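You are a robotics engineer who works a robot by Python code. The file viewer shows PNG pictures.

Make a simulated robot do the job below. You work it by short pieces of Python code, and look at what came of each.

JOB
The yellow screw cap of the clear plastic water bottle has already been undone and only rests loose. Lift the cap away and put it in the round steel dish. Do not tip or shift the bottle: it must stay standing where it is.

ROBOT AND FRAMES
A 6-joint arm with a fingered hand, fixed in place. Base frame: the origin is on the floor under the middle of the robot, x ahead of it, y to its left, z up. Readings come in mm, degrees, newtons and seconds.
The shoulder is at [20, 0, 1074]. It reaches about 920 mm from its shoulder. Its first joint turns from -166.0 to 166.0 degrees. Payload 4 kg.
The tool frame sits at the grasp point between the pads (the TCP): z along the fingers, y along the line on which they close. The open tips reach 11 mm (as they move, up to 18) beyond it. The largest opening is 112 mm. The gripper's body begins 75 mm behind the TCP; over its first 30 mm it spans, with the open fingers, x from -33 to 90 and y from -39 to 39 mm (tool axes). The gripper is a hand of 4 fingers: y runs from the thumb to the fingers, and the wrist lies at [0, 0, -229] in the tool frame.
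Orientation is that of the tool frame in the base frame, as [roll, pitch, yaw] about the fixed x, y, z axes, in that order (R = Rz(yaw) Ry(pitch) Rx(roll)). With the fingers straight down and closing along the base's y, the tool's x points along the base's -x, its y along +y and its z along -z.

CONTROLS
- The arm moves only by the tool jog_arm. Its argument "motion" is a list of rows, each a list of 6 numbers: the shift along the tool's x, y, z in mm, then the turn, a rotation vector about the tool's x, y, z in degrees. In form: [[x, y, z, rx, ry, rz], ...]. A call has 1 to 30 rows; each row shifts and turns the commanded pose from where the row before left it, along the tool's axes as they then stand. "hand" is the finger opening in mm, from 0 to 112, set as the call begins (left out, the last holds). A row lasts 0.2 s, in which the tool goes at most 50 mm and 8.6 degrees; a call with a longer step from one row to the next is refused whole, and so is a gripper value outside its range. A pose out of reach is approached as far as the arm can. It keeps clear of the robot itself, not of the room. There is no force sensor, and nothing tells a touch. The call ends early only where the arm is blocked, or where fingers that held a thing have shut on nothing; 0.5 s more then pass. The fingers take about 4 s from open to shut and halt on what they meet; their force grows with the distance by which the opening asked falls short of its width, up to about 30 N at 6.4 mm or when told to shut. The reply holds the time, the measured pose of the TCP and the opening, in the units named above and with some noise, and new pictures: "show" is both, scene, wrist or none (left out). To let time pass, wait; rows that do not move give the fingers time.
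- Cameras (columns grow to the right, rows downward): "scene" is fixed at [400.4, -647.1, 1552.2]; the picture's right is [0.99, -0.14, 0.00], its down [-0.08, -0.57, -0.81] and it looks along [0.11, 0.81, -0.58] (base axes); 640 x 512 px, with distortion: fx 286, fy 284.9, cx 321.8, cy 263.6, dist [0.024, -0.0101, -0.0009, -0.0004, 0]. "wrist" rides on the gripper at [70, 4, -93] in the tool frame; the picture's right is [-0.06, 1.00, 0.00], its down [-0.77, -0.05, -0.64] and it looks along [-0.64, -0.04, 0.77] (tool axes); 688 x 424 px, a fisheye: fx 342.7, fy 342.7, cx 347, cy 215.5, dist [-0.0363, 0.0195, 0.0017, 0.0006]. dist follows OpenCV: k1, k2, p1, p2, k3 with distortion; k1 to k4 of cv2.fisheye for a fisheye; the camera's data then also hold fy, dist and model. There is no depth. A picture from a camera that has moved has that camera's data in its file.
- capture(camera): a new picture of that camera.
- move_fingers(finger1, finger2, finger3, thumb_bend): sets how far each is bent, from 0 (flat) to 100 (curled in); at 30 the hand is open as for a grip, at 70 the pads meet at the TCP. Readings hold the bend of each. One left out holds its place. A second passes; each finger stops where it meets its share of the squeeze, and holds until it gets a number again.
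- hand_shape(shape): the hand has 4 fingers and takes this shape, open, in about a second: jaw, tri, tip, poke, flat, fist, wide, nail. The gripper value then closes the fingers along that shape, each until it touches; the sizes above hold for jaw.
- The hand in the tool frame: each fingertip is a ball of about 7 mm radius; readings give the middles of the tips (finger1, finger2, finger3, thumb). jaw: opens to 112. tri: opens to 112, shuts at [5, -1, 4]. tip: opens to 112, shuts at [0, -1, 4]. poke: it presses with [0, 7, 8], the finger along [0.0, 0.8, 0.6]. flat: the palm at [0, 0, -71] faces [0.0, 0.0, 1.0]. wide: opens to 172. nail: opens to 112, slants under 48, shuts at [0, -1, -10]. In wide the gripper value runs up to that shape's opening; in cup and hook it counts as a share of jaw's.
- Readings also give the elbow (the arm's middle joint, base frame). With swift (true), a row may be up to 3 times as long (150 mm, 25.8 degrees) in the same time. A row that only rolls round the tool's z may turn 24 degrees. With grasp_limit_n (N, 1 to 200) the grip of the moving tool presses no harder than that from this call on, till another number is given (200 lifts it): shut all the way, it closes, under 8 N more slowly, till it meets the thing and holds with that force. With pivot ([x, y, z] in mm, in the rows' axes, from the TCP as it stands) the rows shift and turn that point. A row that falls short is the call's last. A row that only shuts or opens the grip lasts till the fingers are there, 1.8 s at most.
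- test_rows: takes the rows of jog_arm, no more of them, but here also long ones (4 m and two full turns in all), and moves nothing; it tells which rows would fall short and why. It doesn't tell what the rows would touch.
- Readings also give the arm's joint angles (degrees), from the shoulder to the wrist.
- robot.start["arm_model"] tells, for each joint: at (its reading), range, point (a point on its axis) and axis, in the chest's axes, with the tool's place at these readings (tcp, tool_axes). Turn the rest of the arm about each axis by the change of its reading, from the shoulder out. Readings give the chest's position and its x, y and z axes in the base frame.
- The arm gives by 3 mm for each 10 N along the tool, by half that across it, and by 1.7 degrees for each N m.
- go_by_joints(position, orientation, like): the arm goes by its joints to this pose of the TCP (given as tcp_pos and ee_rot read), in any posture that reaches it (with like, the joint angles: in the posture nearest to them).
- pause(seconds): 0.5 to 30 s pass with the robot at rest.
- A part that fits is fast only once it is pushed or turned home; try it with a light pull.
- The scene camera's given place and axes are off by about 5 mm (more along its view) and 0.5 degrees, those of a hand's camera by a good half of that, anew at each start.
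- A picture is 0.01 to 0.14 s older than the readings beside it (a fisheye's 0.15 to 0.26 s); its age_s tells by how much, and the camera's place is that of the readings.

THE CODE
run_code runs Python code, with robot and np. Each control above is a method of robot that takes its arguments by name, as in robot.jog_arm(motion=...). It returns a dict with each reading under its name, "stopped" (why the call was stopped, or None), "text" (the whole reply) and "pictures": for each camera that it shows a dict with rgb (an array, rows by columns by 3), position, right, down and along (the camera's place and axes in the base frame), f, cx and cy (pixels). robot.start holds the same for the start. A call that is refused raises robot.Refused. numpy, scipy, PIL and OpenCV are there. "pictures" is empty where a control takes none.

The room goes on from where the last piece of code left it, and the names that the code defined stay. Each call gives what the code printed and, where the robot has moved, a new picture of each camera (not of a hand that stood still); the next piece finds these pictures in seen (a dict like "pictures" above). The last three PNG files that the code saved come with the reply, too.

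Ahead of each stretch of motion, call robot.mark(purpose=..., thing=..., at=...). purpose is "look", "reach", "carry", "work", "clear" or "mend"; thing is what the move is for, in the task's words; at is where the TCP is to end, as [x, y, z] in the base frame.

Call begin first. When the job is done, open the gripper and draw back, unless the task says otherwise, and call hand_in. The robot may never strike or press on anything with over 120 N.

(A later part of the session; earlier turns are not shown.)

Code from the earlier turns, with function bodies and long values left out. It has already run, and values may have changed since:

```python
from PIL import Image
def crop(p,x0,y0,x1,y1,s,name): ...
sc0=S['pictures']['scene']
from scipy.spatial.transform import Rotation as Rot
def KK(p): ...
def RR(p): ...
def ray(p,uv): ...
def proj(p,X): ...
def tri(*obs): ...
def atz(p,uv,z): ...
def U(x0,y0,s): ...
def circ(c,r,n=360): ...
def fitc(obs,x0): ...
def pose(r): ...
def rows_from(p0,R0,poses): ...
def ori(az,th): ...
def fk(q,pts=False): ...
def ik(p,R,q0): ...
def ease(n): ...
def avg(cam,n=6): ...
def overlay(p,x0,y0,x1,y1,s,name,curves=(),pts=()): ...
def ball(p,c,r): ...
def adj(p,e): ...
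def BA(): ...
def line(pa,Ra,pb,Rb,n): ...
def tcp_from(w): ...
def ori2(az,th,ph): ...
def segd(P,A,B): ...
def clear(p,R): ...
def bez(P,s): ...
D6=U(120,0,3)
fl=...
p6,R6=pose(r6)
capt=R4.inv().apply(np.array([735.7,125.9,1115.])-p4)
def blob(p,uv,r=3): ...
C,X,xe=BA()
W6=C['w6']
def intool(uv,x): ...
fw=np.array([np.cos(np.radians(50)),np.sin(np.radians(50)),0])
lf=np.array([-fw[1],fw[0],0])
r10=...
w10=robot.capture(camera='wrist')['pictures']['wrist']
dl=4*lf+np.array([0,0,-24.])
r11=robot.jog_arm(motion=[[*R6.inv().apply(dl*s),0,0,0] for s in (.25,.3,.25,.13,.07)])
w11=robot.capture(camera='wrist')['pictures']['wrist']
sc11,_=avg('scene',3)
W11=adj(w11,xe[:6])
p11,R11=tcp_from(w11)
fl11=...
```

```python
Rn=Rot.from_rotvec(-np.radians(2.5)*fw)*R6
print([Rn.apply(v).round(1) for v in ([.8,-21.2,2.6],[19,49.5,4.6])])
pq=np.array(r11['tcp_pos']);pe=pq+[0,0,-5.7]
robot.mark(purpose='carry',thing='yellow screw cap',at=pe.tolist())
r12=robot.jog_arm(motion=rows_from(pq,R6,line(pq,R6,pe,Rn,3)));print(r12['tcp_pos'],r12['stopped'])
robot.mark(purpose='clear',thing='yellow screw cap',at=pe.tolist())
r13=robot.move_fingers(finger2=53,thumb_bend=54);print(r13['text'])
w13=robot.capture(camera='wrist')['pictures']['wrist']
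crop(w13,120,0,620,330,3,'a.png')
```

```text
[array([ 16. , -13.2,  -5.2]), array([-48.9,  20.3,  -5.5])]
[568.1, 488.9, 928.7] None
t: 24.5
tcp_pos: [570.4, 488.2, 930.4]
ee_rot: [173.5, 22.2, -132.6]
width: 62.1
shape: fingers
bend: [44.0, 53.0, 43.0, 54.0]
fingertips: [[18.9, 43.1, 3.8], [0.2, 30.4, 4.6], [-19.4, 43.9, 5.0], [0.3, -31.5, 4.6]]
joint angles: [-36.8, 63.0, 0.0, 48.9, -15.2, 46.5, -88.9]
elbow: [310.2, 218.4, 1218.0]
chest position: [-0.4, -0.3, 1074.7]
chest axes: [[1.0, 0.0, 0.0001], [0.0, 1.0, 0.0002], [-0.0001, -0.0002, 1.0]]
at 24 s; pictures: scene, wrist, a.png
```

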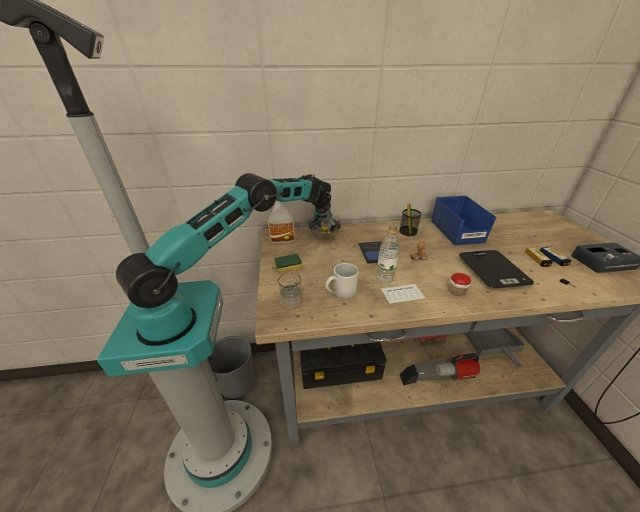

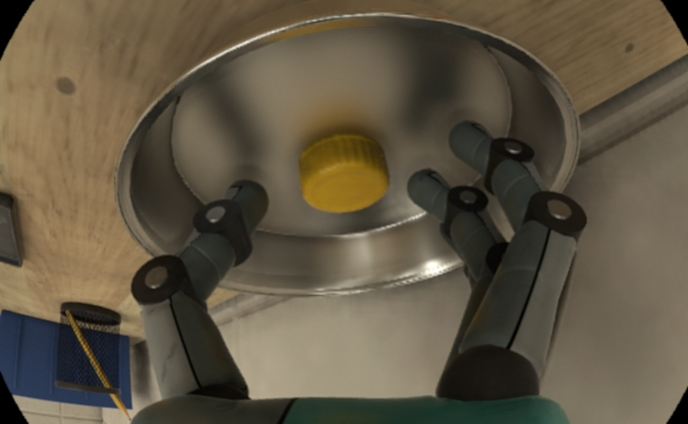

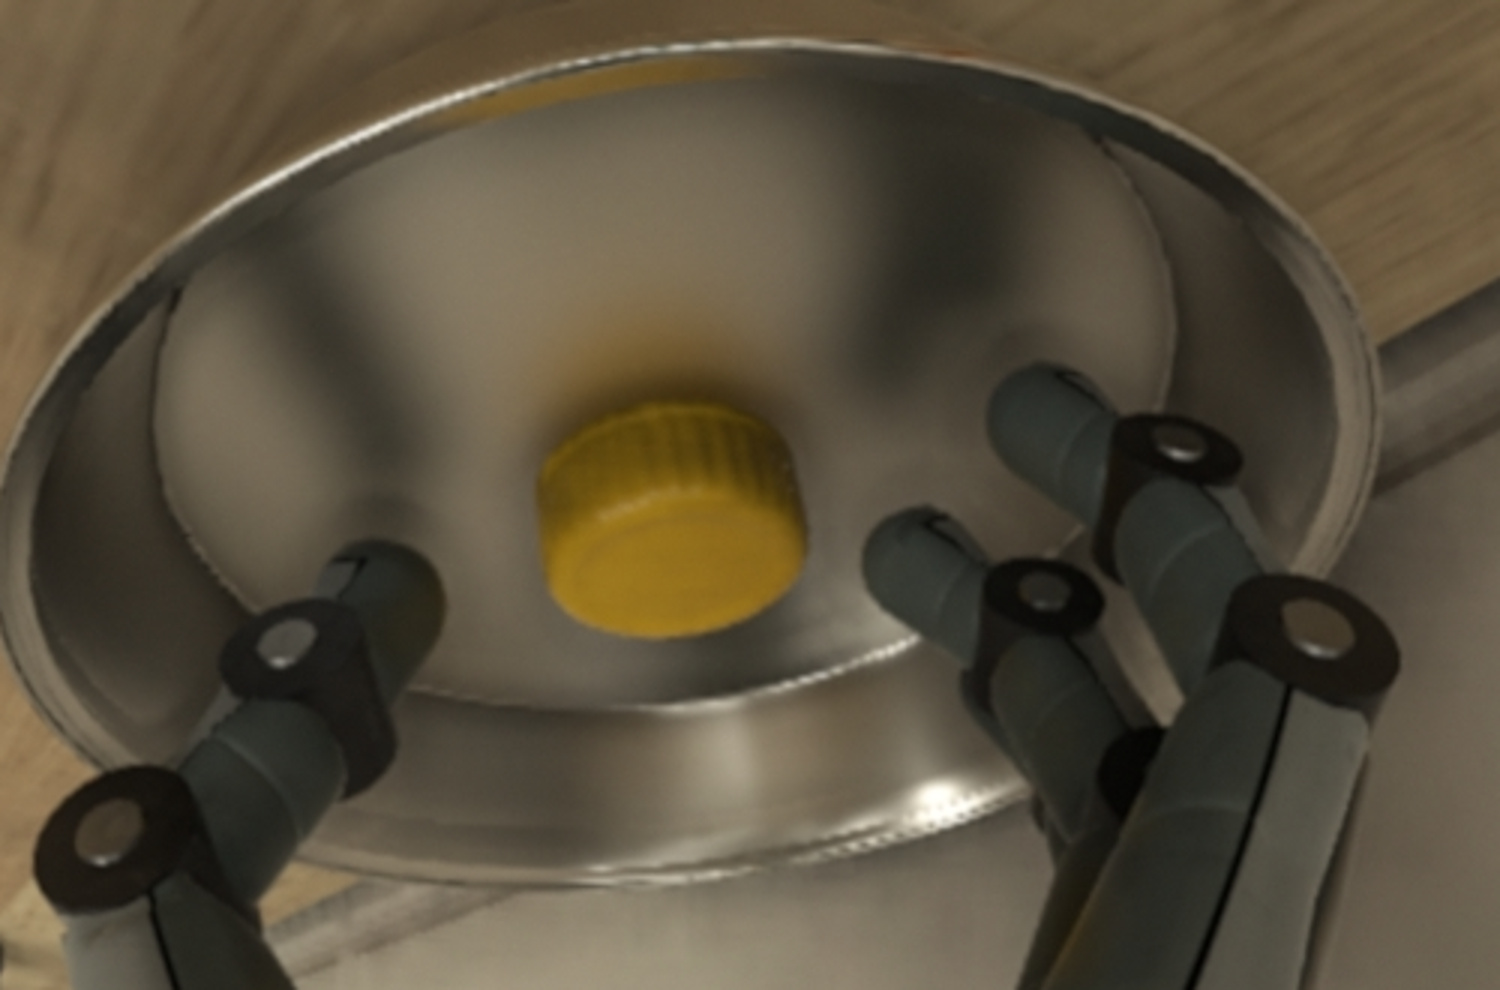

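```python
pf=np.array([560,385,1100.])
pu=pe+[0,0,62]
ra=rows_from(pe,Rn,[(pe+[0,0,h],Rn) for h in (7,18,32,47,62)])
P=[pu,pu+[0,-5,50],pf+[0,35,-30],pf]
poses=[(bez(P,s),Rn) for s in ease(9)]
rb=rows_from(pu,Rn,poses)
cl=[clear(*x) for x in poses];print(min(min(x[2]) for x in cl),min(x[3] for x in cl))
t=robot.test_rows(motion=ra+rb)['text'];print(t)
robot.mark(purpose='clear',thing='yellow screw cap',at=pf.tolist())
r14=robot.jog_arm(motion=ra);print(r14['tcp_pos'],r14['stopped'])
if t.startswith('every') and not r14['stopped'] and min(min(x[2]) for x in cl)>105:
    r15=robot.jog_arm(motion=rb,hand=112);print(r15['text'])
w15=robot.capture(camera='wrist')['pictures']['wrist'];sc15,_=avg('scene',3)
im=np.vstack([np.array(Image.fromarray(p['rgb']).crop((250,170,450,315)).resize((1000,725),Image.BICUBIC)) for p in (sc0,sc15)])
Image.fromarray(im).save('a.png')
```

```text
135 108
every row is in reach
fingertips at the last pose, as now bent (base frame): [[516.0, 401.0, 1096.0], [538.0, 406.0, 1100.0], [540.0, 428.0, 1109.0], [585.0, 366.0, 1094.0]]
[569.4, 489.4, 986.4] None
t: 28.2
tcp_pos: [559.1, 384.3, 1102.3]
ee_rot: [172.9, 21.8, -132.7]
width: 112.0
shape: tip
bend: [3.0, 30.0, 6.0, 29.0]
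fingertips: [[18.8, 86.9, -10.2], [0.4, 63.3, 4.8], [-18.6, 81.5, -7.4], [0.1, -63.9, 3.6]]
joint angles: [-27.6, 42.8, 0.0, 58.4, -26.8, 57.6, -85.8]
elbow: [281.0, 137.6, 1332.6]
joints allow a turn about the tool's z of: [250.0, -80.0]
chest position: [-0.3, -0.1, 1074.7]
chest axes: [[1.0, 0.0, 0.0], [0.0, 1.0, 0.0], [0.0, 0.0, 1.0]]
at 28 s; pictures: scene, wrist, a.png
```

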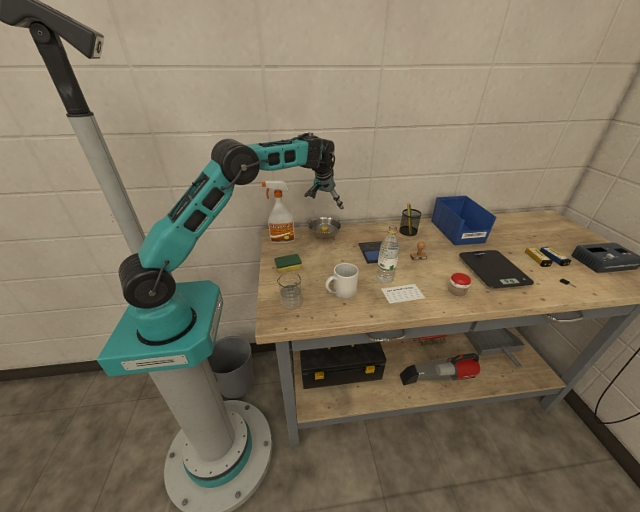

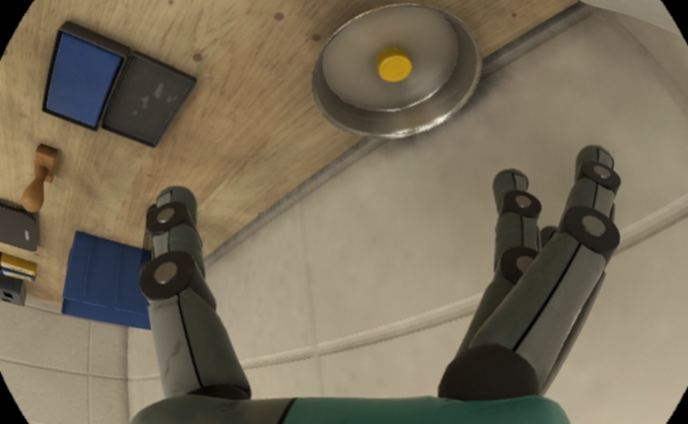

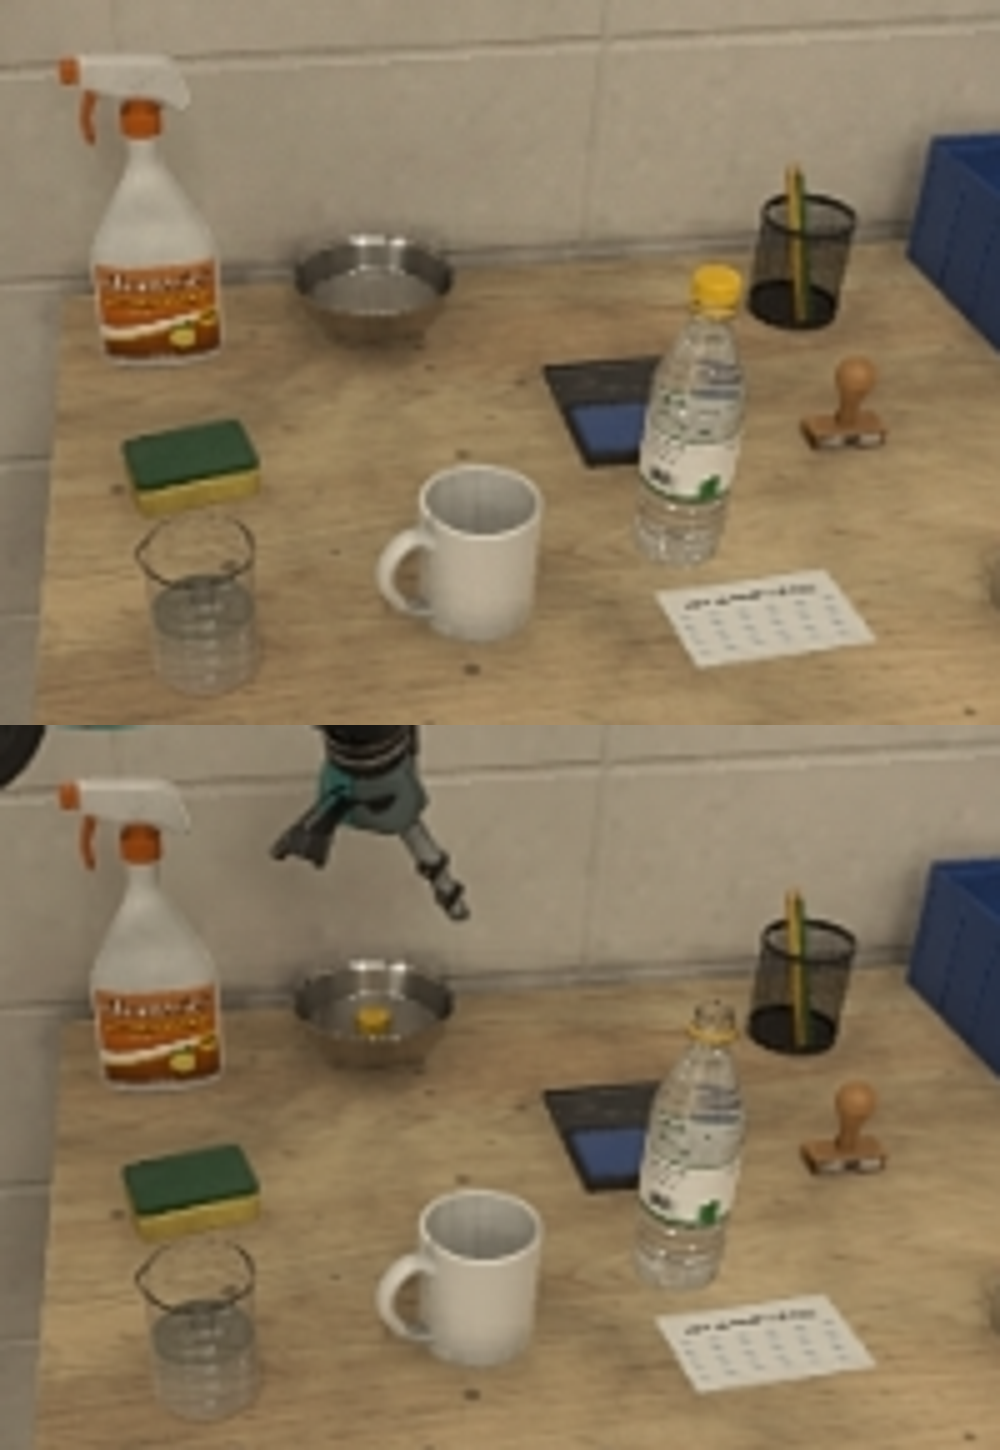

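Request:
hand_in()

```text
Handed in.
```

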